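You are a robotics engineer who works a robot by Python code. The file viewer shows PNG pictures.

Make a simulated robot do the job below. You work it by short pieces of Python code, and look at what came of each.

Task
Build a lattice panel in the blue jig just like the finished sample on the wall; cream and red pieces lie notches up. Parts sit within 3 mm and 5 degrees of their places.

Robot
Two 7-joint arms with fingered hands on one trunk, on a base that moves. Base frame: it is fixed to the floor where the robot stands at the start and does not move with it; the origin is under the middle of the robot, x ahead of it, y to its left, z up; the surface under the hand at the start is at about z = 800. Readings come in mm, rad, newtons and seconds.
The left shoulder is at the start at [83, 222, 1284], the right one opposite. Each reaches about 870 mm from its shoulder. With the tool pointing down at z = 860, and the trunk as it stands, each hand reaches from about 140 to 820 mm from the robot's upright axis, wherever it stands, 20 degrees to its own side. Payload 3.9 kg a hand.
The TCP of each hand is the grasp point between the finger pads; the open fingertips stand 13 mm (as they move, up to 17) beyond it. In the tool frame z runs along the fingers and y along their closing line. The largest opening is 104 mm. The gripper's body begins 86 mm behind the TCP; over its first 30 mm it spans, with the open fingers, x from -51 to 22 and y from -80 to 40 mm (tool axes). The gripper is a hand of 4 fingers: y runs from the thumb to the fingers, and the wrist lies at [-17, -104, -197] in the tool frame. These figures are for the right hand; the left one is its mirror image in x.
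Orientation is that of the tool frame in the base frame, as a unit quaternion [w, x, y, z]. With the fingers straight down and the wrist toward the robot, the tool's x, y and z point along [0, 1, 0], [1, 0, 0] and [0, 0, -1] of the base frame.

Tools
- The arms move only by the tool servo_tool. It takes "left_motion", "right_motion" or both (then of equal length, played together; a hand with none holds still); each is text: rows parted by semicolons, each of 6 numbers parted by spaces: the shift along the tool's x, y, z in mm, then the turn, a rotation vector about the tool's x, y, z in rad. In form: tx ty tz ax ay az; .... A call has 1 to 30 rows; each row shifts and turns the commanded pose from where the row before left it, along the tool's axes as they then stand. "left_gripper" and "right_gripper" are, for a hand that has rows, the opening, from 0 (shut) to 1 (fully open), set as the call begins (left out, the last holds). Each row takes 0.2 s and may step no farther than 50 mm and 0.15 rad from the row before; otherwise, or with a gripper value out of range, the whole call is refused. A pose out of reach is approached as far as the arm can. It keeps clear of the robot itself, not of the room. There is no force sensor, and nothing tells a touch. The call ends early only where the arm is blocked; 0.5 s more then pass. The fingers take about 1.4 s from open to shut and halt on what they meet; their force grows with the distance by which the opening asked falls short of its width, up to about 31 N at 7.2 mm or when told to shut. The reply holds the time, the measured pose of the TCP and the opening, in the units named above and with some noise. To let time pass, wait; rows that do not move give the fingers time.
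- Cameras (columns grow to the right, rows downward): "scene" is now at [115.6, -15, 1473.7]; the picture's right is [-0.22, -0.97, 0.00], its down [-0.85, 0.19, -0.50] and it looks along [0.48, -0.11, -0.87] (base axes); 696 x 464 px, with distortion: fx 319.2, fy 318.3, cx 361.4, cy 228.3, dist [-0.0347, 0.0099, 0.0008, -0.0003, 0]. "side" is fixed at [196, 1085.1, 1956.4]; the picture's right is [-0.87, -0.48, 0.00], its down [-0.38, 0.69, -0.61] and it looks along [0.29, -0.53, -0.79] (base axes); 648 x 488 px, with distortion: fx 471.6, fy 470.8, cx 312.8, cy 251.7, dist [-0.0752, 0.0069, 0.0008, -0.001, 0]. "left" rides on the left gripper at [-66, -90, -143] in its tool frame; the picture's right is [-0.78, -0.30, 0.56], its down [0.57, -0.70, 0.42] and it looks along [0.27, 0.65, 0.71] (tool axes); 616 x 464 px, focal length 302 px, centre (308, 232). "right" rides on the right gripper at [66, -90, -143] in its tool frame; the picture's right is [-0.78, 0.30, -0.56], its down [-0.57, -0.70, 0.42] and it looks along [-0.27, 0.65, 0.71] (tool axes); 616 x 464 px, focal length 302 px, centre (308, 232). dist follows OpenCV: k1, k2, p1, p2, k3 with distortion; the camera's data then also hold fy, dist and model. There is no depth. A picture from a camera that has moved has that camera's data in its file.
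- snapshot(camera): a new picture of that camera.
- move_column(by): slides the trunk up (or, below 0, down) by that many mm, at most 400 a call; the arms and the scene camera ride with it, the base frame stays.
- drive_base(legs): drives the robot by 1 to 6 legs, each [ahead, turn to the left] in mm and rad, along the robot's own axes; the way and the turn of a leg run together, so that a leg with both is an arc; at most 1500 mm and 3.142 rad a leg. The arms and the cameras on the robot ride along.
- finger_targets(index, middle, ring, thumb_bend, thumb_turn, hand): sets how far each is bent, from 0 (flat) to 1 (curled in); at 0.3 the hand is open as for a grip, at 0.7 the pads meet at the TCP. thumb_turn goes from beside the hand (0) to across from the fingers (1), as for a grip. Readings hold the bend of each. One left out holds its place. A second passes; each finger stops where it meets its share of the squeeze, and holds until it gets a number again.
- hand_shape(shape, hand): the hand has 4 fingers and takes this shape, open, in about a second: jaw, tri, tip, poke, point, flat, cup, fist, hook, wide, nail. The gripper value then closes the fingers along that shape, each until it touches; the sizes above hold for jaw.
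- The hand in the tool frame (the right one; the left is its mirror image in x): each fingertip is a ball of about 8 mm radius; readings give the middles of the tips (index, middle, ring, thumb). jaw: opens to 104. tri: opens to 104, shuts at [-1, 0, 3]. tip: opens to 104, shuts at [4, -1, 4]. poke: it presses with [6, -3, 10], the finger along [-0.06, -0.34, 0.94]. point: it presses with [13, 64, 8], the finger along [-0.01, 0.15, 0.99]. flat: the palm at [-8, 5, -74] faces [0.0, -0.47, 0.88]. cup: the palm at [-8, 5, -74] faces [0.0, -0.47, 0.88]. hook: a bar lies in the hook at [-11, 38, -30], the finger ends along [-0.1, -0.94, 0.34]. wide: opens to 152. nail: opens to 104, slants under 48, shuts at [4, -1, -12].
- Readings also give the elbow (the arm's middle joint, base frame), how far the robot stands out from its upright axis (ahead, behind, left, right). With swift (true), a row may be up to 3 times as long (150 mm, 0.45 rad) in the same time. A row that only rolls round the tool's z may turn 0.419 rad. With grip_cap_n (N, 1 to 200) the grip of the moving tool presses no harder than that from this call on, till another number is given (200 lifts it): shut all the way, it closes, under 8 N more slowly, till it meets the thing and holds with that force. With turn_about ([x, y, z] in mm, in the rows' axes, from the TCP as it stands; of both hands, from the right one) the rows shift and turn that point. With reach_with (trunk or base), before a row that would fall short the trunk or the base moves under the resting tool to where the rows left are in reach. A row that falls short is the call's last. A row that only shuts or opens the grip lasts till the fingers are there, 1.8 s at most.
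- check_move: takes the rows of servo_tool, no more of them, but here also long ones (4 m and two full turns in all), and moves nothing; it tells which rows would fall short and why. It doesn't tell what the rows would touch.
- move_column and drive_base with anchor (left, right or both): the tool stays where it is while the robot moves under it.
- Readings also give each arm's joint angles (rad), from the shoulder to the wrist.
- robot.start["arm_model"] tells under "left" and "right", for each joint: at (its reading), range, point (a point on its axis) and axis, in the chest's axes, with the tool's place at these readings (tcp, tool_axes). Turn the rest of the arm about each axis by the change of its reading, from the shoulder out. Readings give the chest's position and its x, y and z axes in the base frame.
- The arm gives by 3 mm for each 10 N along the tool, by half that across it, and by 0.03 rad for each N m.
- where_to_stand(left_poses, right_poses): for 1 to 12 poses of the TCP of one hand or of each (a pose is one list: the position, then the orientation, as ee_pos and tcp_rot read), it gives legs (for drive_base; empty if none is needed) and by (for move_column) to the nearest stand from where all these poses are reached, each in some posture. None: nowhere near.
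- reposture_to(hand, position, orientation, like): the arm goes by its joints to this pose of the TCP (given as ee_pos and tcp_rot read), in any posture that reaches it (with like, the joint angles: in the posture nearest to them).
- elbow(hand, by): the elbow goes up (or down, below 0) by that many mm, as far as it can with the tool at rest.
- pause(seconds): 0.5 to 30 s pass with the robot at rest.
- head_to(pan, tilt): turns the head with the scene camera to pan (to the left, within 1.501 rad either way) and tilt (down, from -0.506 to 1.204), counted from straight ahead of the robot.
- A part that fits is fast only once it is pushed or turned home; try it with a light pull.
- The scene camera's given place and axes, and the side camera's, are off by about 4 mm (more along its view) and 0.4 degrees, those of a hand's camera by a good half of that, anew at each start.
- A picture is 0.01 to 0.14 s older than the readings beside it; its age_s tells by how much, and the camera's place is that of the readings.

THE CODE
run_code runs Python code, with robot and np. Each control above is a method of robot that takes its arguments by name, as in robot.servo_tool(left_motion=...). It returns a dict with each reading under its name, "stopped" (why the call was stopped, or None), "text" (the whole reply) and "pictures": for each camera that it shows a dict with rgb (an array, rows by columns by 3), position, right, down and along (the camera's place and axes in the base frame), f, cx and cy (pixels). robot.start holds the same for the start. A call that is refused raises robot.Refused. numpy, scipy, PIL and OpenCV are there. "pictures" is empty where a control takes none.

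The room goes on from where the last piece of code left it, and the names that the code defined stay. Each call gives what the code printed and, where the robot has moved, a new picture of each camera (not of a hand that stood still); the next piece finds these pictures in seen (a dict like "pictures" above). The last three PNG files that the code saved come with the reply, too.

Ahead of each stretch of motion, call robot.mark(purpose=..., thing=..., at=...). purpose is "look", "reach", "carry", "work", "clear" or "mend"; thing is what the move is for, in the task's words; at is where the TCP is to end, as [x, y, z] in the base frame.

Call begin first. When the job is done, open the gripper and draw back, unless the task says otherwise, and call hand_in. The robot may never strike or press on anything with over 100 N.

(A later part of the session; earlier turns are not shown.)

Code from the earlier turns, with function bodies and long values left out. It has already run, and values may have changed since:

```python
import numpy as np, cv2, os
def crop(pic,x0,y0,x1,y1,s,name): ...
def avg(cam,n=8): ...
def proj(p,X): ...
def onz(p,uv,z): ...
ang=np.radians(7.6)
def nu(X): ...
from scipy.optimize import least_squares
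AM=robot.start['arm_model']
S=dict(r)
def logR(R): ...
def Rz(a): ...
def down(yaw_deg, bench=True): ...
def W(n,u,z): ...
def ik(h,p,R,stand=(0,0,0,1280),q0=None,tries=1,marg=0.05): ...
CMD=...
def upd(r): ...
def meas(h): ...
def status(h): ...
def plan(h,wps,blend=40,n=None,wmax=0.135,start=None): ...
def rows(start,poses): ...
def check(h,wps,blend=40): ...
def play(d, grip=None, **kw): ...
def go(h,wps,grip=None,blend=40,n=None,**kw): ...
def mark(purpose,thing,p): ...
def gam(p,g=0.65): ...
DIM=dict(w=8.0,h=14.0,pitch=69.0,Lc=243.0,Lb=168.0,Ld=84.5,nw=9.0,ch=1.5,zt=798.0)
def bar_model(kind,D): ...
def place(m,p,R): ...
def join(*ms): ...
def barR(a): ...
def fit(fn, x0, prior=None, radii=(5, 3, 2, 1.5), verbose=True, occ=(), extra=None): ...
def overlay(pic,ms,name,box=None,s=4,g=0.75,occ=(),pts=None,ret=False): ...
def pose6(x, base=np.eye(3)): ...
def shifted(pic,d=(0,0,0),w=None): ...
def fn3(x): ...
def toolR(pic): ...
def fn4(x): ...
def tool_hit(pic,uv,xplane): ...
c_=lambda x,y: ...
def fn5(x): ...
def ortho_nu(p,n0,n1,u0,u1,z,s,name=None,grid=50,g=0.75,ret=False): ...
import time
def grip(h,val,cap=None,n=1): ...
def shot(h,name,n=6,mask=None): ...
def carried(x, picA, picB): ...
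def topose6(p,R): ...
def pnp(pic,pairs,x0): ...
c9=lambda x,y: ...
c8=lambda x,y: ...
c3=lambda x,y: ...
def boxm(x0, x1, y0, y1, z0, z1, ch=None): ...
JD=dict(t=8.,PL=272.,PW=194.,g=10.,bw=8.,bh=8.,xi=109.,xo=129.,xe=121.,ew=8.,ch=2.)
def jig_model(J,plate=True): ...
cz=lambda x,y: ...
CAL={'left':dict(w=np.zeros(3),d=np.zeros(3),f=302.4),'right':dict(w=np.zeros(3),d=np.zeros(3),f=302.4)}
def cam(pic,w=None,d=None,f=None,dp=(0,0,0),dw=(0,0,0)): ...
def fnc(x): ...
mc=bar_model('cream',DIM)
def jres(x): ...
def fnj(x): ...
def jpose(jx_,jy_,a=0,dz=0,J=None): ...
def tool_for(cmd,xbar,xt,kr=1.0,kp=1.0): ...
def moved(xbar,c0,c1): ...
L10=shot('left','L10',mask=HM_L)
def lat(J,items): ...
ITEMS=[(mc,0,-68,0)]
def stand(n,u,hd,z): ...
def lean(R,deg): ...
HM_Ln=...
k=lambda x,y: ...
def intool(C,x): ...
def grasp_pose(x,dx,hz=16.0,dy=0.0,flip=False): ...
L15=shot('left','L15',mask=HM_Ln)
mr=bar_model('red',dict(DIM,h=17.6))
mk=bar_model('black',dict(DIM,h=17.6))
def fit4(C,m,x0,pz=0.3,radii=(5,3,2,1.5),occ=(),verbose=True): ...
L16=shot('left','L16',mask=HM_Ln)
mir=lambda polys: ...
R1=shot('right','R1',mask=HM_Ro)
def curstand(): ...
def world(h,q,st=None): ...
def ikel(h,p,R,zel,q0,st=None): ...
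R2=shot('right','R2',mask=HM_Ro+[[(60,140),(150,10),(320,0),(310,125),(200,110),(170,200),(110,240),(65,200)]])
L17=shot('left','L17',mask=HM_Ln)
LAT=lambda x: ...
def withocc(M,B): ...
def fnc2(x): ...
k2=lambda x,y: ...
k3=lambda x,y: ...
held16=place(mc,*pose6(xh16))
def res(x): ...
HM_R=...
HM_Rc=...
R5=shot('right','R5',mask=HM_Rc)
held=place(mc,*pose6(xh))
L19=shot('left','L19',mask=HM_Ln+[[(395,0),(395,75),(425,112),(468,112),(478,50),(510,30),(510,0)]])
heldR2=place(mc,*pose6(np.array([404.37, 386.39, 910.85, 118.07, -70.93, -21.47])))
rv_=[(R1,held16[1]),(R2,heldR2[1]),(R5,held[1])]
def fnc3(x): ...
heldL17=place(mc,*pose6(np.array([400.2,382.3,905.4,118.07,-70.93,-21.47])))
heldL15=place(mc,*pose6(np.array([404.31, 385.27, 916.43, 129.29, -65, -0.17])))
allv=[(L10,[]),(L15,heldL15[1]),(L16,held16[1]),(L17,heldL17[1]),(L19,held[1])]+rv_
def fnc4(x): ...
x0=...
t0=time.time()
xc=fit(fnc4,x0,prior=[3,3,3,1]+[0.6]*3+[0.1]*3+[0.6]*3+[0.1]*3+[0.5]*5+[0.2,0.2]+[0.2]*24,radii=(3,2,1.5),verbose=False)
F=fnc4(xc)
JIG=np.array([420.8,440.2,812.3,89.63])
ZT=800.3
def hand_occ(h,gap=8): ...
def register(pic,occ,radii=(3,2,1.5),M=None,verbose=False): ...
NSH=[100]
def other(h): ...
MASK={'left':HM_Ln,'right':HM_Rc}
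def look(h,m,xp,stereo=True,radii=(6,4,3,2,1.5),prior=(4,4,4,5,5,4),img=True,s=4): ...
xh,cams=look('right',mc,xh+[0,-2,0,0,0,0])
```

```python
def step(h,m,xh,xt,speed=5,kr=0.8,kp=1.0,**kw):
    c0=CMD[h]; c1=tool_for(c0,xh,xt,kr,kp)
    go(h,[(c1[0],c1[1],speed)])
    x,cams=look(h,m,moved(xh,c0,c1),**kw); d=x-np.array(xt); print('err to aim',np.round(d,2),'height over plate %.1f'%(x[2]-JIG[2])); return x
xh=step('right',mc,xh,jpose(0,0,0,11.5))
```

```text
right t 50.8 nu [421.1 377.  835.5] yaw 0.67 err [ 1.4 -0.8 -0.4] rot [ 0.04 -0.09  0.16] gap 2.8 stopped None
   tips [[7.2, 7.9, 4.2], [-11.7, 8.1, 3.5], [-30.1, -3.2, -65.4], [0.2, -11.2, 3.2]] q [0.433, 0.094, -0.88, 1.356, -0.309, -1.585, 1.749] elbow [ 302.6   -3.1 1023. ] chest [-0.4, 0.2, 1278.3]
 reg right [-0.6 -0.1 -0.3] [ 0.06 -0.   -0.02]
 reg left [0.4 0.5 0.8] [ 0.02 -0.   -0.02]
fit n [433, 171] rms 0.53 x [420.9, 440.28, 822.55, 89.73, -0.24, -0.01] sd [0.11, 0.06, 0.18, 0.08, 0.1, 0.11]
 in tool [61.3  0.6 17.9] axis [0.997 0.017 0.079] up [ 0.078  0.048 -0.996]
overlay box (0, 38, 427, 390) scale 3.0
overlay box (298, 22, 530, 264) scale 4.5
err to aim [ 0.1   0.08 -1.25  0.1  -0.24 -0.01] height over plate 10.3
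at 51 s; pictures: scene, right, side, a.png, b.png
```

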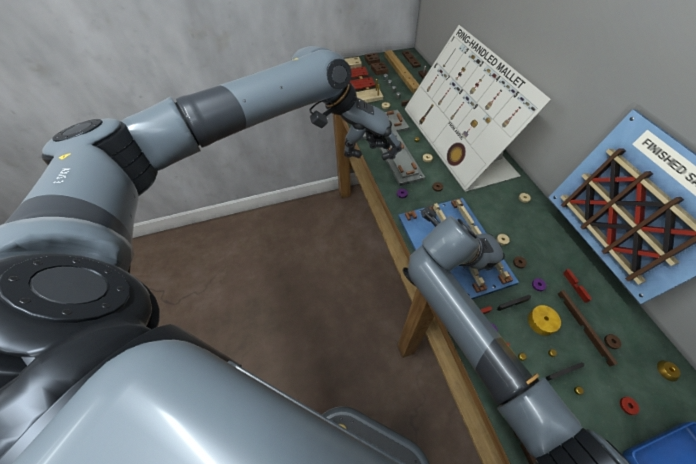

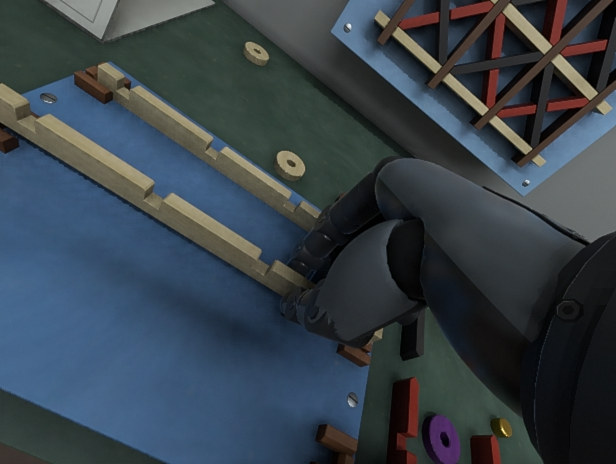

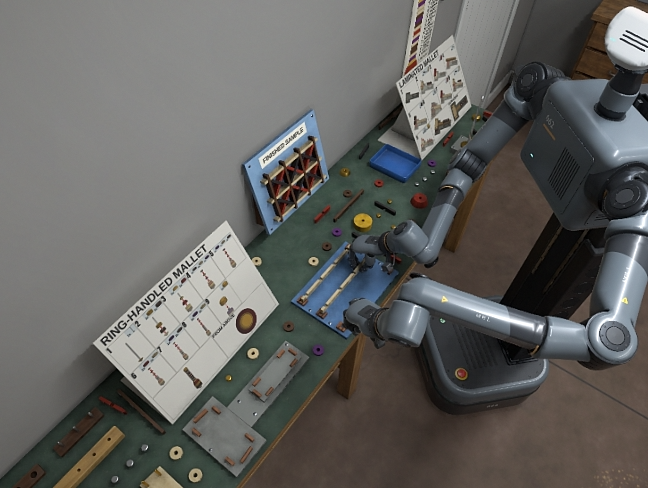

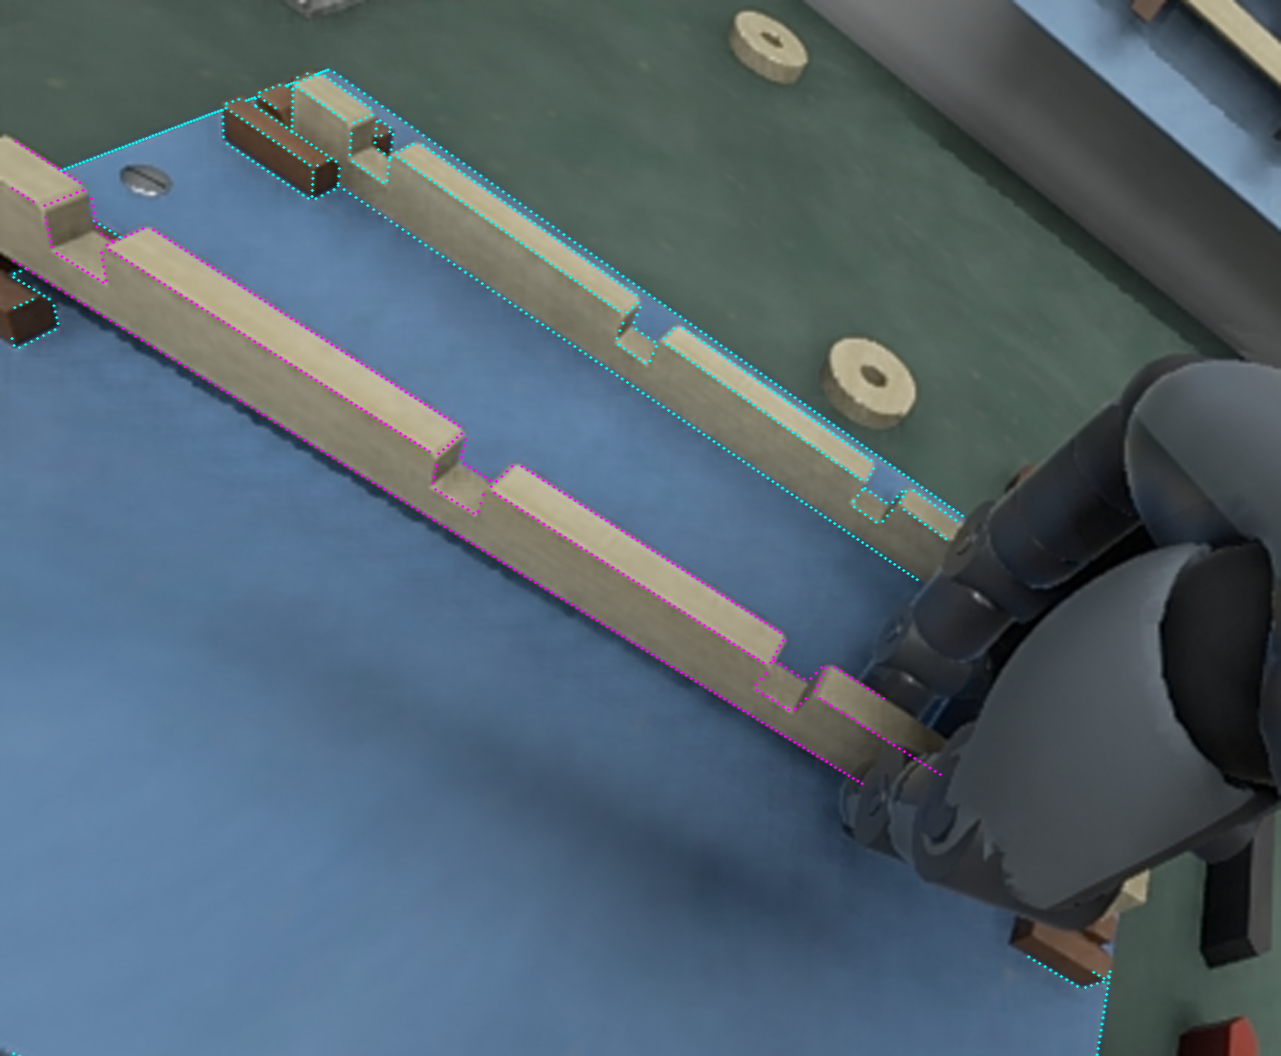

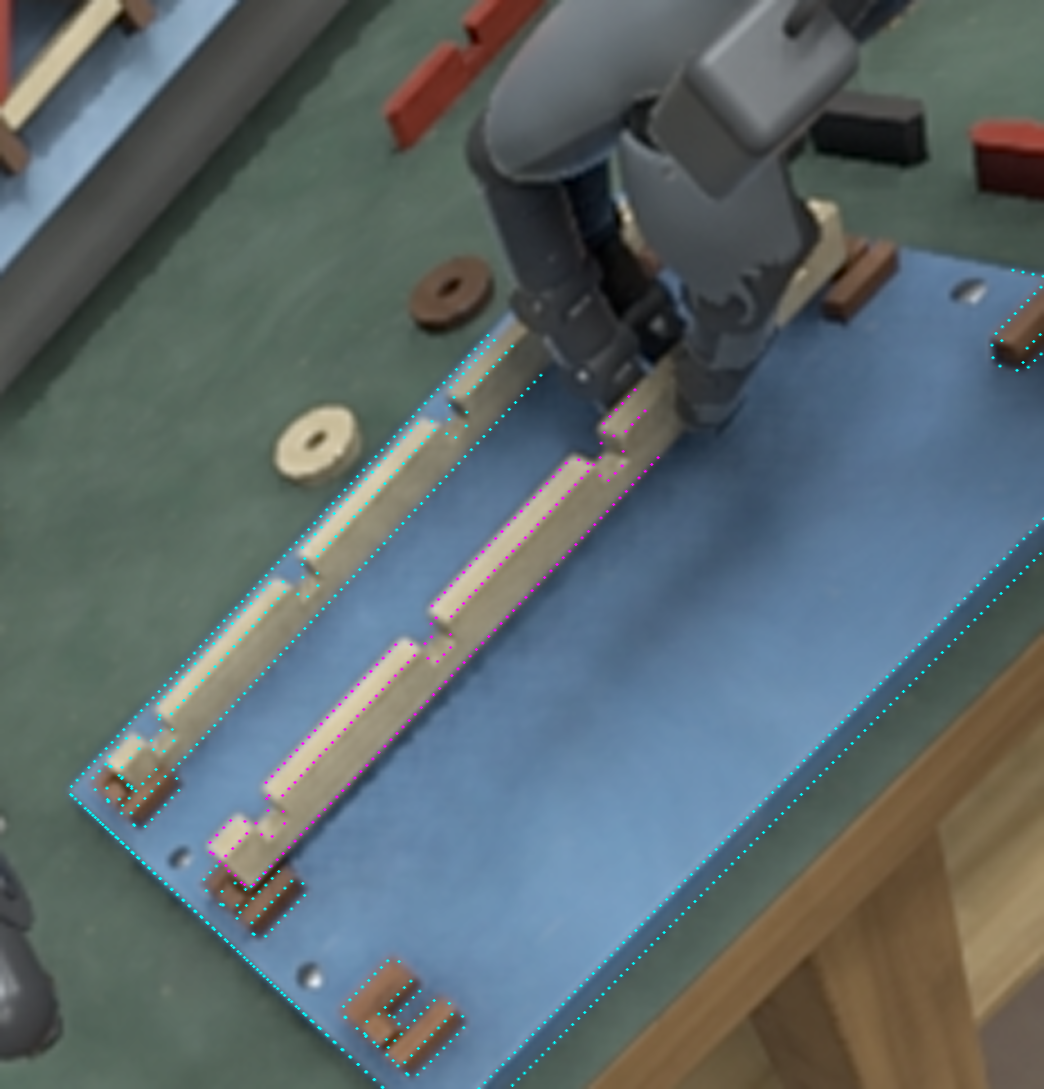

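```python
xh=step('right',mc,xh,jpose(0,0,0,1.3),speed=4,img=False)
```

```text
right t 51.9 nu [420.6 377.7 826. ] yaw 0.51 err [ 1.1 -0.  -1. ] rot [-0.14 -0.27  0.09] gap 2.4 stopped None
   tips [[7.2, 7.9, 4.2], [-11.7, 8.1, 3.5], [-30.1, -3.2, -65.4], [0.2, -11.2, 3.2]] q [0.433, 0.087, -0.885, 1.326, -0.311, -1.566, 1.763] elbow [ 304.2   -3.  1023.5] chest [-0.1, 0.1, 1278.3]
 reg right [-0.5  0.1  0.4] [ 0.02 -0.01  0.04]
 reg left [0.5 0.5 0.7] [ 0.01 -0.   -0.01]
fit n [425, 160] rms 0.57 x [421.43, 440.46, 812.8, 89.86, -2.01, 0.21] sd [0.12, 0.06, 0.19, 0.08, 0.1, 0.12]
 in tool [61.2  1.  18.2] axis [0.997 0.01  0.081] up [ 0.081  0.015 -0.997]
err to aim [ 0.63  0.26 -0.8   0.23 -2.01  0.21] height over plate 0.5
at 52 s; pictures: scene, right, side
```

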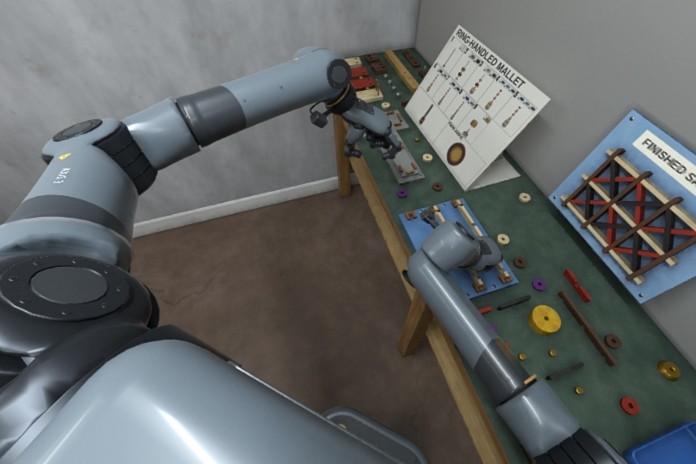

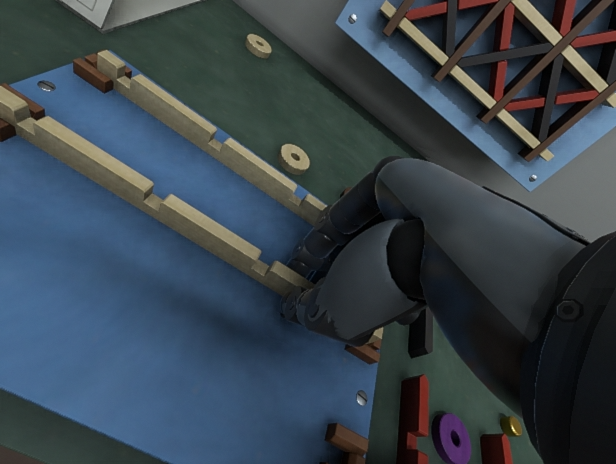

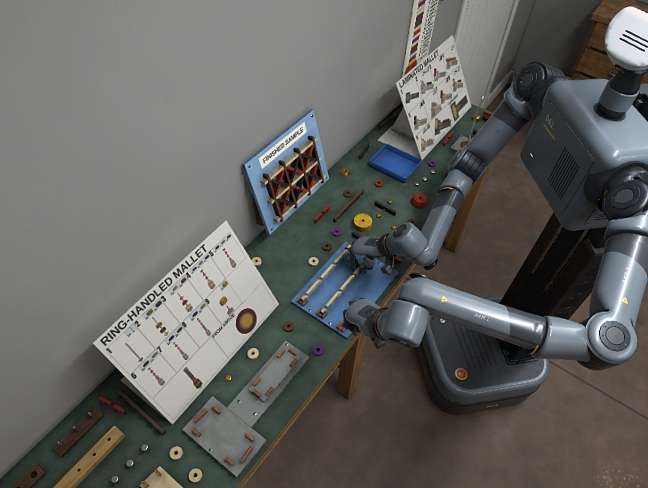

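```python
c0=CMD['right']
mark('clear','cream piece',c0[0]+[0,0,40])
grip('right',0.22)
ITEMS.append((mc,0,0,0))
wp=[(c0[0]+[0,0,30],c0[1],20),(W(430,300,875),down(0)),(W(455,-100,878),down(-5)),(W(315,-250,875),down(-10)),(W(312,-455,865),down(-1))]
check('right',wp,blend=60)
ROD=W(401,-341,0)
def segdist(a,b,z0=820,z1=1032):
    t=np.linspace(0,1,30)[:,None]; Pq=a+(b-a)*t; zc=np.clip(Pq[:,2],z0,z1)
    return np.min(np.sqrt(((Pq[:,:2]-ROD[:2])**2).sum(1)+(Pq[:,2]-zc)**2))
q=S['right_joint angles']
for p,R in plan('right',wp,blend=60)[::2]:
    e,q=ik('right',p,R,curstand(),q0=q); pts=world('right',q)[2]; print(round(e,1),nu(p),np.round(q,2),nu(pts[3]),int(segdist(pts[3],pts[5])))
```

```text
right t 53.3 nu [418.8 378.5 827.7] yaw 0.59 err [-0.8  0.8  0.7] rot [ 0.18 -0.29  0.18] gap 21.3 stopped None
   tips [[8.7, 19.5, 3.5], [-10.7, 18.7, 4.4], [-30.2, -6.1, -55.1], [-0.7, -20.3, 3.4]] q [0.433, 0.086, -0.885, 1.326, -0.311, -1.566, 1.765] elbow [ 304.5   -2.9 1021.9] chest [-0.4, 0.2, 1278.3]
22 right hand would fall short: row 17, 18, 19, 20, 21, 22 (row 17: joint 3, 7 at its end (1 is at the shoulder); short by 46.0 mm and 0.017 rad; another posture of the arm reaches the last pose; with reach_with the robot looks for a place from which the rows are in reach)
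right fingertips at the last pose, as now bent (base frame): [[269.0, -487.0, 860.0], [266.0, -506.0, 860.0], [238.0, -521.0, 919.0], [229.0, -489.0, 861.0]]
0.1 [419.6 377.7 836.9] [ 0.43  0.09 -0.87  1.36 -0.31 -1.59  1.75] [ 3.0250e+02 -9.0000e-01  1.0224e+03] 354
0.1 [426.6 324.9 869. ] [ 0.34  0.19 -0.82  1.62 -0.29 -1.73  1.62] [ 309.4  -39.5 1013. ] 315
0.2 [434.  236.5 875.5] [ 0.14  0.35 -0.78  1.91 -0.31 -1.78  1.56] [ 306.5 -117.7 1005. ] 242
0.0 [439.5 147.5 876.1] [-0.1   0.53 -0.72  2.15 -0.33 -1.73  1.56] [ 292.9 -205.  1018.4] 173
0.0 [445.1  58.4 876.8] [-0.38  0.72 -0.59  2.34 -0.31 -1.59  1.58] [ 270.3 -291.6 1061.4] 142
0.0 [450.7 -30.6 877.5] [-0.74  0.89 -0.37  2.44 -0.28 -1.36  1.64] [ 238.3 -363.2 1136.1] 172
2.5 [ 434.2 -116.7  877.5] [-1.1   0.43 -0.12  2.46 -0.38 -1.02  1.25] [  76.2 -345.6 1149.8] 219
36.8 [ 376.4 -184.3  876.3] [-1.1  -0.35  0.11  2.46 -0.21 -0.9   0.41] [ -34.2 -166.4 1112.7] 191
60.9 [ 324.3 -255.8  874.4] [-1.1  -0.35  0.55  2.46  0.48 -1.05  0.01] [ -33.7 -179.  1116. ] 122
50.6 [ 313.6 -343.7  870.4] [-1.1  -0.35  0.82  2.46  0.73 -1.14 -0.2 ] [ -35.  -185.9 1120.2] 145
0.1 [ 312.3 -432.7  866.1] [-1.1  -0.33  1.06  2.17  1.21 -0.97 -0.66] [ -34.8 -197.4 1125.2] 222
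at 53 s; pictures: scene, right, side
```

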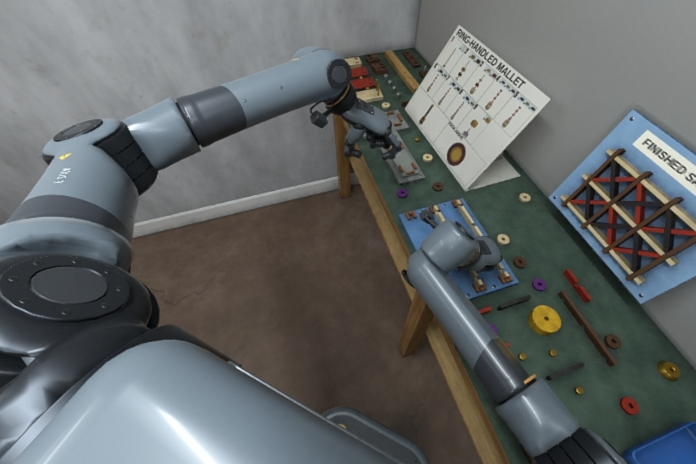

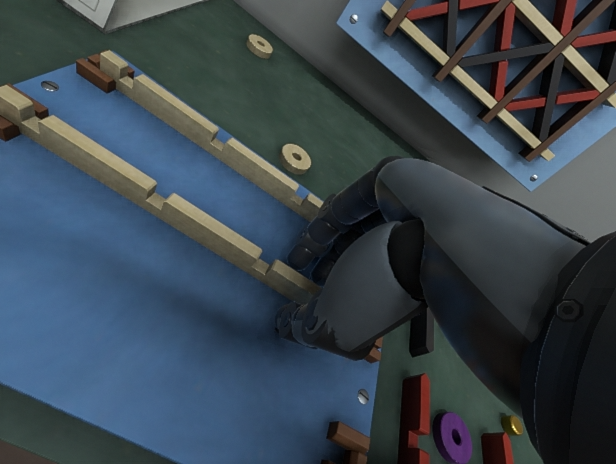

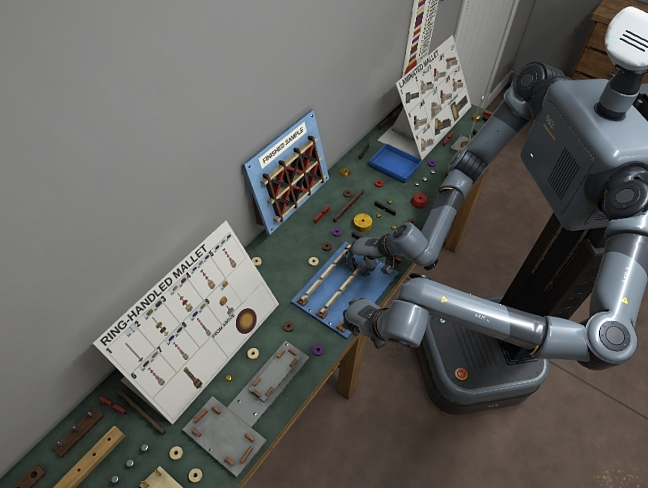

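```python
RG=np.array(AM['right']['range'])
def manifold(h,p,R,st,n=40,marg=0.03):
    rs=np.random.RandomState(1); o=[]
    for i in range(n):
        e,q=ik(h,p,R,st,q0=rs.uniform(RG[:,0],RG[:,1]),marg=marg)
        if e<1: o.append(q)
    return np.array(o)
def marg(q): return np.minimum(q-RG[:,0],RG[:,1]-q)
def show(p,R,st,k=6):
    Q=manifold('right',p,R,st)
    if len(Q)==0: print('  none'); return
    Q=Q[np.argsort([-marg(q).min() for q in Q])]; sel=[]
    for q in Q:
        if all(np.abs(q-s).max()>0.6 for s in sel): sel.append(q)
    for q in sel[:k]:
        pts=world('right',q,st)[2]; print('  ',np.round(q,2),'m %.2f'%marg(q).min(),'elbow',nu(pts[3]),'rod',int(segdist(pts[3],pts[5])))
for st in (curstand(),stand(0,0,45,1400),stand(0,0,20,1280)):
    print('stand',np.round(st,2))
    for nm,p,y in (('C',(322,-457,816),-1),('pass',(320,-260,875),-5),('front',(450,-100,878),0)):
        print(nm); show(W(*p),down(y),st,4)
```

```text
stand [-4.0000e-01  2.0000e-01  6.6000e-01  1.2783e+03]
C
   [-0.36  1.7  -1.79  1.95  2.07  1.23  0.15] m 0.56 elbow [ 382.5 -339.4 1293.9] rod 168
   [ 0.09  0.03  2.28  1.87  0.56 -1.72 -1.33] m 0.29 elbow [ 234.  -122.7  989.4] rod 177
   [-0.94  1.66 -1.24  1.59 -1.32 -1.1  -2.66] m 0.21 elbow [ 347.  -363.2 1310.2] rod 186
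   [1.8  2.26 2.46 1.82 1.85 0.99 0.09] m 0.11 elbow [ 319.7 -358.1 1330.2] rod 196
pass
  none
front
   [ 2.88  1.91  1.94  2.37 -0.39 -1.05  2.64] m 0.09 elbow [ 406.2 -297.3 1363.1] rod 216
   [-1.1   0.97 -0.13  2.46 -0.29 -1.04  1.66] m 0.05 elbow [ 204.5 -399.3 1216.4] rod 186
   [-1.01  2.08 -0.39  2.47 -0.27 -1.06  2.77] m 0.05 elbow [ 425.5 -268.3 1375.1] rod 222
   [-0.92 -0.22  0.02  2.47 -0.28 -1.01  0.45] m 0.04 elbow [   6.5 -187.1 1075. ] rod 234
stand [0.0e+00 0.0e+00 6.5e-01 1.4e+03]
C
   [-0.39  1.33 -1.63  1.55  2.14  1.1   0.12] m 0.72 elbow [ 344.9 -352.  1317.9] rod 186
   [-0.76  1.27 -1.19  1.17 -1.41 -0.91 -2.68] m 0.33 elbow [ 291.5 -382.4 1334.6] rod 206
   [ 0.06  0.05  2.28  1.47  0.57 -1.43 -1.54] m 0.28 elbow [ 231.9 -136.  1111.8] rod 179
   [-0.1   1.23 -2.28  1.21 -0.92 -1.24 -2.53] m 0.28 elbow [ 365.6 -322.8 1284. ] rod 168
pass
   [-0.32  1.55 -1.38  2.24  2.56  1.24 -0.41] m 0.28 elbow [ 383.3 -338.1 1370.5] rod 191
   [-0.89  1.46 -0.73  2.23  2.53  1.09 -0.6 ] m 0.26 elbow [ 324.8 -376.9 1385.9] rod 199
   [ 2.36  2.35  2.24  2.1   2.44  1.09 -0.51] m 0.22 elbow [ 334.8 -349.8 1390.9] rod 199
   [ 0.46  1.39 -2.26  2.2   2.66  1.44 -0.15] m 0.20 elbow [ 445.7 -262.1 1334.3] rod 182
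front
   [-0.49  1.35 -0.89  2.08 -0.42 -1.03  2.34] m 0.44 elbow [ 351.  -351.5 1328. ] rod 200
   [ 0.06  1.52 -1.53  2.1  -0.39 -1.09  2.62] m 0.38 elbow [ 417.6 -304.  1356. ] rod 213
   [-0.84  0.78 -0.36  2.04 -0.48 -0.88  1.72] m 0.31 elbow [ 193.7 -367.2 1257.3] rod 204
   [-0.88  0.06 -0.06  2.05 -0.43 -0.73  0.92] m 0.28 elbow [  50.4 -252.  1193. ] rod 233
stand [0.00e+00 0.00e+00 2.20e-01 1.28e+03]
C
   [-0.7   1.97 -0.84  2.13  2.21  0.74 -0.26] m 0.38 elbow [ 242.3 -445.  1362.4] rod 222
   [ 0.03  1.96 -1.58  2.15  2.16  0.72 -0.28] m 0.36 elbow [ 237.6 -447.3 1363.1] rod 222
   [ 0.25 -0.24  1.75  2.07  0.42 -1.62 -1.26] m 0.16 elbow [ 189.3 -123.5  999.5] rod 193
   [-1.09  0.41  0.55  1.76 -1.65  0.56  2.32] m 0.07 elbow [ -71.6 -357.  1155.9] rod 225
pass
   [-1.06  2.04 -0.49  2.44 -0.67 -1.    2.68] m 0.07 elbow [ 259.  -433.8 1369.6] rod 202
   [ 0.83  1.97 -2.47  2.45 -0.82 -0.95  2.56] m 0.06 elbow [ 228.5 -449.4 1363. ] rod 203
   [-1.09 -0.37  0.46  2.44 -2.46  0.9   2.57] m 0.03 elbow [-102.6 -140.2 1114.6] rod 204
front
   [-0.52  0.08 -0.33  2.28 -0.38 -1.21  0.54] m 0.23 elbow [  25.4 -233.3 1016. ] rod 232
   [-0.25  1.03 -0.68  2.35 -0.11 -1.27  1.43] m 0.16 elbow [ 187.1 -422.8 1117.8] rod 165
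   [ 1.65  1.21 -2.31  2.3  -2.72  1.07 -0.85] m 0.14 elbow [ 413.8 -299.2 1360.1] rod 215
   [ 1.39  1.38 -2.44  2.39 -0.04 -1.12  2.41] m 0.12 elbow [ 382.3 -358.7 1321.2] rod 194
at 53 s; pictures: none, as the robot has not moved
```

```python
def bestq(h,p,R,st,q0s=([0.2,1.0,-0.7,1.8,0.3,-1.0,1.0],[-0.3,0.8,-0.3,1.8,-0.5,-1.0,2.0],[0,1.2,-0.5,1.6,1.2,-0.8,0.])):
    best=None; mid=RG.mean(1); half=(RG[:,1]-RG[:,0])/2
    for q0 in q0s:
        def res(q):
            P_,RR,pts=world(h,q,st); return np.r_[P_-p,200*logR(RR@R.T),3*((q-mid)/half)**3]
        lo=RG[:,0].copy();hi=RG[:,1].copy(); hi[5]=-0.05
        s=least_squares(res,np.clip(q0,lo+.01,hi-.01),bounds=(lo,hi),max_nfev=60); c=np.linalg.norm(s.fun[:6])
        if best is None or s.cost<best[0]: best=(s.cost,c,s.x)
    return best[1],best[2]
picks=[('C',(322,-457,816),-1),('k4',(381,-252,816),70),('k4b',(381,-252,816),-110),('k5',(394,-435,816),58),('k6',(391,-542,816),63),('k6b',(391,-542,816),-117),('r5',(390,-588,816),100),('r5b',(390,-588,816),-80),('pass',(320,-260,870),0),('k3',(699,-96,816),8)]
for hd in (15,0,-15):
    st=stand(0,0,hd,1280); print('heading',hd)
    for nm,p,y in picks:
        e,q=bestq('right',W(*p),down(y),st); pts=world('right',q,st)[2]
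        print('  ',nm,round(e,1),np.round(q,2),'m %.2f'%marg(q).min(),nu(pts[3]),int(segdist(pts[3],pts[5])))
```

```text
heading 15
   C 19.0 [-1.15  1.81 -0.33  1.82 -1.19 -0.55  3.  ] m 0.00 [ 166.6 -478.7 1341.5] 212
   k4 0.0 [-0.33  1.71 -0.6   2.19  1.89 -0.2  -1.02] m 0.32 [ 196.5 -478.2 1299.3] 42
   k4b 0.1 [-0.31 -0.15 -0.07  1.89 -0.73 -1.91  2.  ] m 0.10 [  57.5 -167.2  998.6] 192
   k5 0.0 [-0.58  0.61  0.53  1.77  1.42 -1.33 -1.31] m 0.58 [  35.8 -394.7 1082.8] 194
   k6 0.0 [-0.49  0.89  0.51  1.31  1.68 -1.4  -1.64] m 0.61 [  90.8 -442.5 1125.3] 268
   k6b 0.1 [-0.29  0.38  0.39  1.64 -0.16 -1.72  1.85] m 0.29 [  96.7 -325.  1020.1] 87
   r5 0.1 [-0.03  1.19 -0.11  0.69  1.88 -1.66 -2.4 ] m 0.35 [ 216.6 -449.7 1168.6] 235
   r5b 0.0 [-0.38  0.27  0.58  1.7  -0.15 -1.23  1.14] m 0.67 [  59.9 -306.3 1017.6] 149
   pass 0.1 [-0.24  1.92 -1.23  2.44 -0.71 -0.87  2.43] m 0.07 [ 199.7 -469.  1351.6] 199
   k3 0.0 [ 0.48  0.74 -0.82  1.38  0.37 -0.84  0.95] m 1.13 [ 316.8 -318.5 1093.3] 80
heading 0
   C 0.0 [-0.85  1.39 -0.21  1.91 -0.31 -0.17  1.58] m 0.31 [ -29.8 -497.2 1253.4] 225
   k4 0.0 [-0.07  1.26 -0.59  2.1   1.42 -0.69 -0.8 ] m 0.41 [  80.6 -494.1 1175.9] 42
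   k4b 0.1 [-0.15 -0.16 -0.27  1.71 -0.77 -1.92  2.  ] m 0.09 [  57.9 -168.9  994.8] 192
   k5 0.0 [-0.3   1.12 -0.07  1.72  1.71 -0.97 -1.21] m 0.79 [  33.8 -482.7 1154.4] 197
   k6 0.0 [-0.11  1.06  0.02  1.28  1.77 -1.29 -1.57] m 0.72 [  73.9 -476.7 1138.5] 282
   k6b 0.1 [ 0.11  0.1   0.42  1.46 -0.6  -1.63  1.62] m 0.38 [ 129.1 -262.3  997.9] 74
   r5 0.1 [ 0.5   1.06 -0.55  0.59  1.82 -1.66 -2.36] m 0.34 [ 207.1 -455.5 1164.7] 240
   r5b 0.0 [-0.19  0.4   0.24  1.62 -0.18 -1.29  1.24] m 0.72 [  41.1 -341.5 1016.2] 152
   pass 0.1 [-0.26  1.59 -0.92  2.43 -0.34 -0.82  1.75] m 0.08 [  55.6 -512.8 1262.4] 199
   k3 0.0 [ 0.8   0.43 -1.07  1.07  0.46 -0.77  0.88] m 0.83 [ 301.8 -289.  1105.1] 107
heading -15
   C 0.0 [ 0.02  1.5  -0.96  1.93  0.   -0.28  1.34] m 0.58 [ -45.5 -515.5 1235.9] 225
   k4 0.0 [ 0.32  0.99 -0.84  1.95  1.35 -0.89 -0.83] m 0.57 [  47.4 -475.4 1120.8] 42
   k4b 0.1 [ 0.02 -0.18 -0.48  1.5  -0.72 -1.93  2.03] m 0.08 [  58.3 -179.1  998.6] 192
   k5 0.0 [ 0.2   1.   -0.46  1.6   1.6  -1.06 -1.15] m 0.91 [  22.3 -479.1 1123.8] 197
   k6 0.0 [ 0.39  0.97 -0.43  1.14  1.74 -1.29 -1.55] m 0.72 [  70.2 -480.3 1134.6] 284
   k6b 0.0 [ 0.31  0.05  0.18  1.25 -0.64 -1.62  1.67] m 0.39 [ 121.4 -275.5 1013.2] 77
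   r5 12.9 [ 0.86  0.73 -0.67  0.36  1.6  -1.66 -2.39] m 0.33 [ 200.6 -434.2 1167.3] 233
   r5b 0.0 [ 0.09  0.39 -0.06  1.47 -0.21 -1.31  1.27] m 0.70 [  36.2 -352.9 1016.1] 153
   pass 0.0 [-0.1   1.14 -0.88  2.37 -0.03 -0.95  1.08] m 0.14 [ -59.  -477.5 1137.8] 199
   k3 0.5 [ 1.2  -0.08 -1.73  0.43  1.18 -0.47  0.73] m 0.32 [ 285.4 -200.6 1159.5] 182
at 53 s; pictures: none, as the robot has not moved
```

```python
def both(wl,wr,gl=None,gr=None,blend=40,test=True,delay=(0,0)):
    pl=[CMD['left']]*delay[0]+plan('left',wl,blend); pr=[CMD['right']]*delay[1]+plan('right',wr,blend)
    n=max(len(pl),len(pr)); pl+=[pl[-1]]*(n-len(pl)); pr+=[pr[-1]]*(n-len(pr))
    if test:
        t=robot.check_move(left_motion=rows(CMD['left'],pl[:30]),right_motion=rows(CMD['right'],pr[:30]))['text']; assert t.startswith('every row'),t
    play({'left':pl,'right':pr},{'left':gl,'right':gr}); status('left'); status('right')
def heading(): return np.degrees(curstand()[2]+ang)
def turn_to(hd):
    a=np.radians(hd-heading()); s0=curstand(); t0=S['clock']
    r=upd(robot.drive_base(legs=[[0,float(a)]])); s1=curstand(); D=Rz(s1[2]-s0[2])
    for h in CMD:
        p=np.array([s1[0],s1[1],0])+D@(CMD[h][0]-[s0[0],s0[1],0]); m=meas(h)
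        CMD[h]=((p+m[0])/2,D@CMD[h][1])
    print('turn took',round(S['clock']-t0,1),'heading',round(heading(),2),'base',nu([s1[0],s1[1],s1[3]]),r['stopped']); status('right'); status('left')
c0=CMD['right']
both([(W(165,590,935),down(-22))],[(c0[0]+[0,0,25],c0[1],20),(W(415,365,880),down(5))],blend=15)
mark('reach','cream piece',W(322,-457,816))
turn_to(-3)
wp=[(W(440,-130,880),down(-25)),(W(315,-255,875),down(-8)),(W(312,-450,865),down(-1))]
check('right',wp,blend=60)
```

```text
left t 54.7 nu [165.2 588.7 938.1] yaw -21.89 err [ 0.2 -1.3  3.1] rot [-0.1  -0.06  0.11] gap 42.6 stopped None
   tips [[-10.2, 27.2, -11.7], [11.6, -3.2, -47.3], [30.1, -6.9, -54.5], [0.4, -29.5, -13.0]] q [0.478, 1.312, -0.661, 1.785, 1.81, -0.948, -0.855] elbow [-222.2  468.6 1214.6] chest [0.7, -1.3, 1277.6]
right t 54.7 nu [415.  364.8 880. ] yaw 5.09 err [-0.  -0.2  0. ] rot [-0.   -0.    0.09] gap 21.6 stopped None
   tips [[8.7, 19.5, 3.5], [-10.7, 18.7, 4.4], [-29.4, -6.6, -53.8], [-0.7, -20.3, 3.4]] q [0.449, 0.124, -0.843, 1.518, -0.232, -1.724, 1.573] elbow [ 311.7   -4.1 1025.2] chest [0.7, -1.3, 1277.6]
turn took 2.8 heading -3.25 base [ 8.0000e-01 -7.0000e-01  1.2776e+03] None
right t 57.5 nu [547.  -68.4 880.6] yaw -43.39 err [-1.2 -0.3  0.3] rot [0.11 0.04 0.06] gap 21.6 stopped None
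   tips [[8.7, 19.5, 3.5], [-10.7, 18.7, 4.4], [-29.4, -6.6, -53.8], [-0.7, -20.3, 3.4]] q [0.445, 0.124, -0.843, 1.52, -0.234, -1.724, 1.573] elbow [ 204.2 -235.6 1022.4] chest [0.7, -0.8, 1277.6]
left t 57.5 nu [550.7 267.9 936.3] yaw -70.47 err [-0.7 -0.3  0.6] rot [-0.13  0.1  -0.01] gap 42.6 stopped None
   tips [[-10.2, 27.2, -11.7], [11.6, -3.2, -47.3], [30.1, -6.9, -54.5], [0.4, -29.5, -13.0]] q [0.482, 1.311, -0.663, 1.784, 1.808, -0.953, -0.853] elbow [ 204.2  478.6 1216. ] chest [0.7, -0.8, 1277.6]
12 every row is in reach
right fingertips at the last pose, as now bent (base frame): [[270.0, -483.0, 860.0], [267.0, -502.0, 859.0], [238.0, -517.0, 917.0], [230.0, -485.0, 860.0]]
at 58 s; pictures: scene, right, left, side
```

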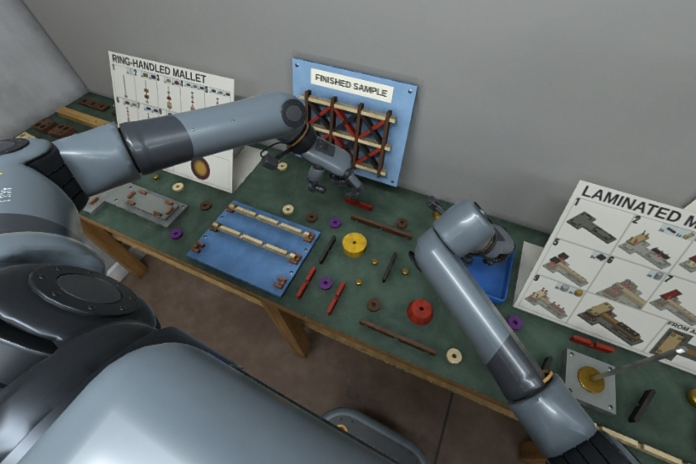

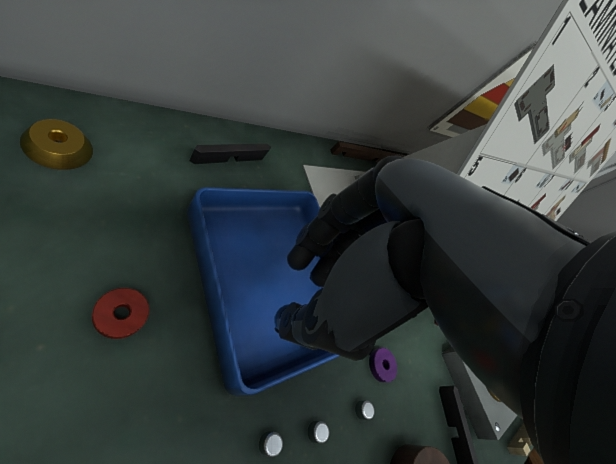

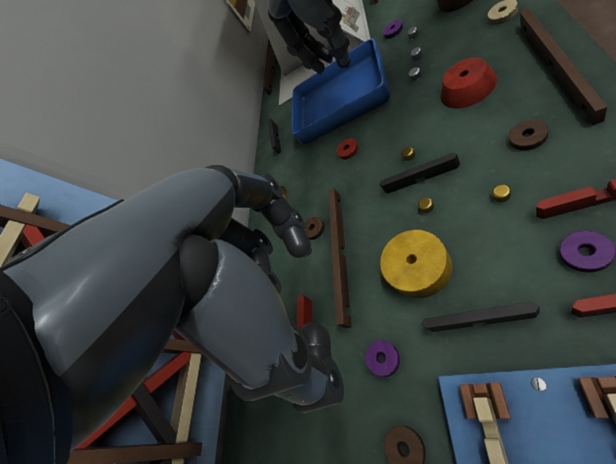

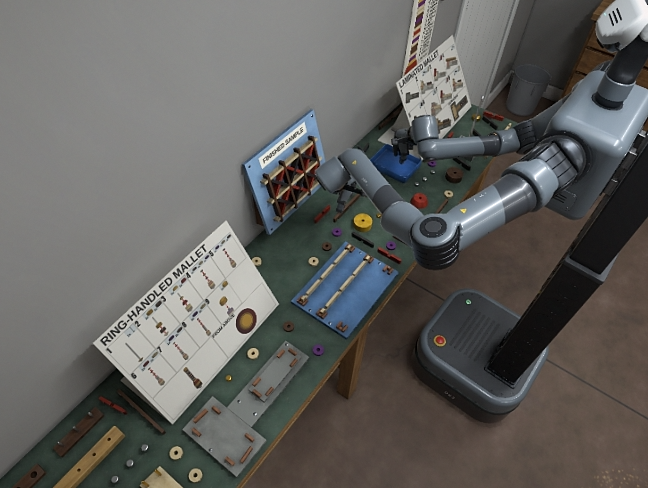

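```python
RA=shot('right','RA',mask=HM_R); LA=shot('left','LA',mask=HM_Ln+[[(268,0),(270,30),(315,75),(352,65),(340,0)]]); sceneA=avg('scene')
r=go('right',wp,blend=60)
RB=shot('right','RB',mask=HM_R); CB=cam(RB)
overlay(CB,[place(mc,*pose6([322,-457,ZT,89,0,0])),place(mk,*pose6([394,-435,ZT,-32,0,0]))],'a.png',box=(0,0,616,464),s=2.4)
```

```text
right t 60.3 nu [ 313.1 -451.   862.8] yaw -1.16 err [ 1.1 -1.  -2.2] rot [ 0.32 -0.02 -0.16] gap 21.6 stopped None
   tips [[8.7, 19.5, 3.5], [-10.7, 18.7, 4.4], [-29.4, -6.6, -53.8], [-0.7, -20.3, 3.4]] q [-1.007, 1.45, 0.005, 2.11, 0.07, -0.255, 1.23] elbow [ -60.  -493.8 1281.1] chest [0.7, -1.5, 1278.1]
overlay box (0, 0, 616, 464) scale 2.0
at 60 s; pictures: scene, right, side, a.png
```

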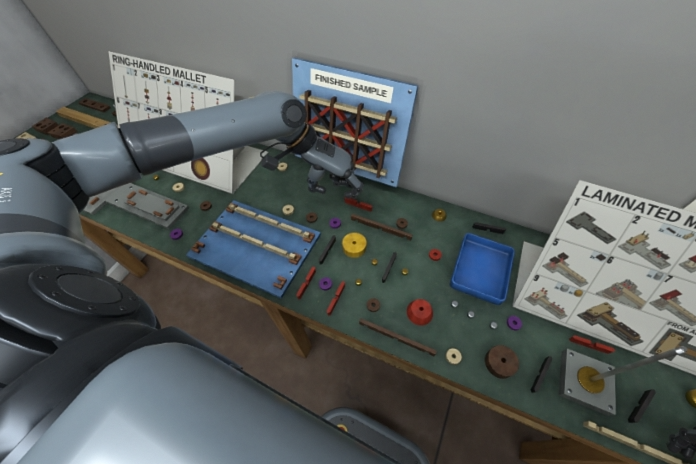

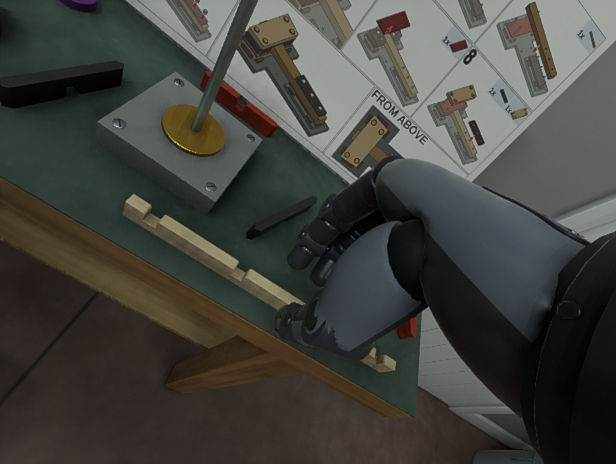

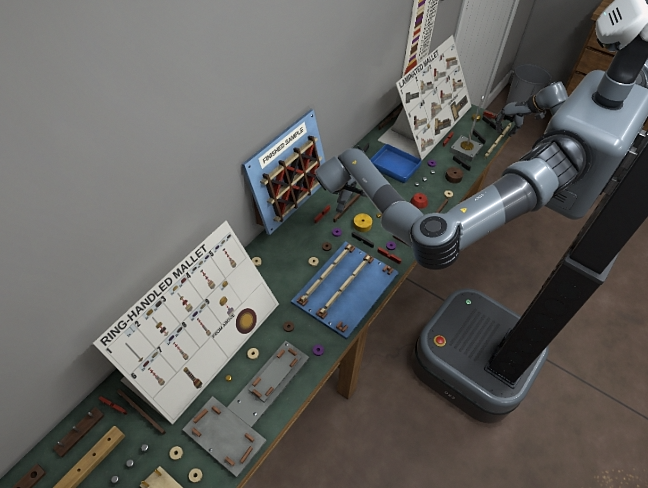

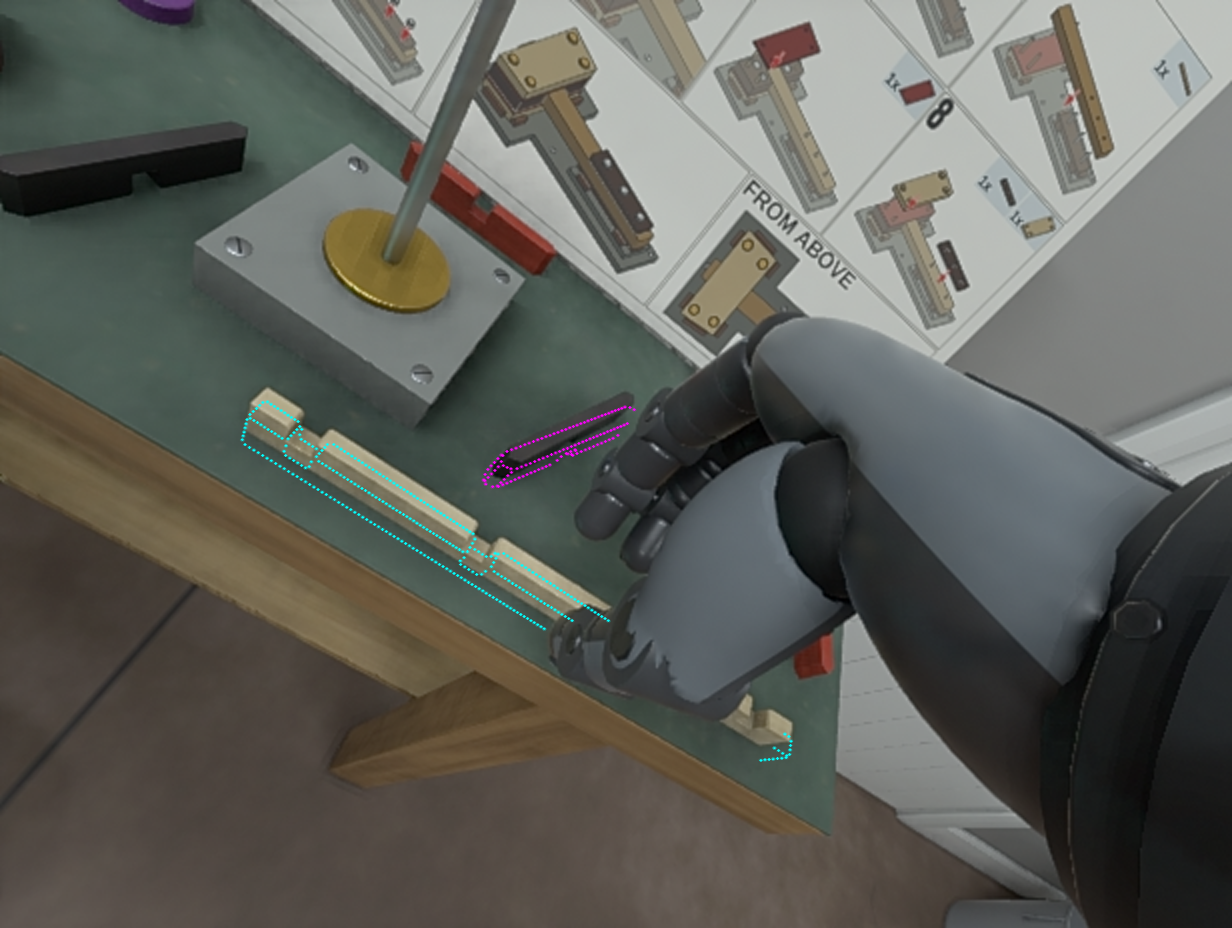

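```python
DIM['Lb']=166.0
mb=bar_model('brown',DIM)
OBJ={}
OBJ['C']=fit4(CB,mc,[328,-457,ZT,89],pz=1.5)
OBJ['k5']=fit4(CB,mk,[400,-436,ZT,-32]); OBJ['k4']=fit4(CB,mk,[387,-254,ZT,-20],radii=(9,6,4,3,2,1.5)); OBJ['r4']=fit4(CB,mr,[488,-345,ZT,93],radii=(7,5,3,2,1.5))
overlay(CB,[place(mc,*pose6(OBJ['C'])),place(mk,*pose6(OBJ['k5'])),place(mk,*pose6(OBJ['k4'])),place(mr,*pose6(OBJ['r4']))],'a.png',box=(0,30,440,400),s=3,g=0.6)
for nm,uv,z in [('rod foot',(392/2,258/2),826),('plate near right top',(430/2,403/2),822),('plate far left top',(352/2,145/2),822),('plate far right',(524/2,281/2),822),('sign edge',(640/2,308/2),800.3),('sign edge2',(300/2,45/2),800.3)]: print(nm,nu(onz(CB,uv,z)))
CRA=cam(RA); CLA=cam(LA)
crop(gam(RA,0.5),170,100,430,230,5.5,'b.png')
overlay(CLA,[place(mb,*pose6([591,164,ZT,89.5,0,0])),place(mb,*pose6([339,35,ZT,88.5,0,0])),place(mk,*pose6([489,103,ZT,0,0,0])),place(mk,*pose6([699,-95,ZT,98,0,0])),place(mb,*pose6([730,-329,ZT,90,0,0])),place(mr,*pose6([370,187,ZT,0,0,0]))],'c.png',box=(230,0,616,350),s=3.5,g=0.6)
```

```text
fit n [253] rms 0.56 x [326.91, -455.12, 801.18, 89.47] sd [0.11, 0.06, 0.21, 0.03]
fit n [97] rms 0.51 x [400.81, -433.66, 800.17, -27.54] sd [0.25, 0.09, 0.28, 0.09]
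fit n [164] rms 0.44 x [386.03, -250.14, 800.13, -16.17] sd [0.22, 0.15, 0.23, 0.07]
fit n [112] rms 0.66 x [486.67, -342.58, 800.07, 92.07] sd [0.33, 0.1, 0.25, 0.2]
overlay box (0, 30, 440, 400) scale 3.0
rod foot [ 406.6 -334.3  826. ]
plate near right top [ 361.2 -378.4  822. ]
plate far left top [ 451.3 -290.   822. ]
plate far right [ 449.7 -379.5  822. ]
sign edge [ 521.8 -441.2  800.3]
sign edge2 [ 513.7 -228.3  800.3]
overlay box (230, 0, 616, 350) scale 3.0
at 60 s; pictures: a.png, b.png, c.png
```

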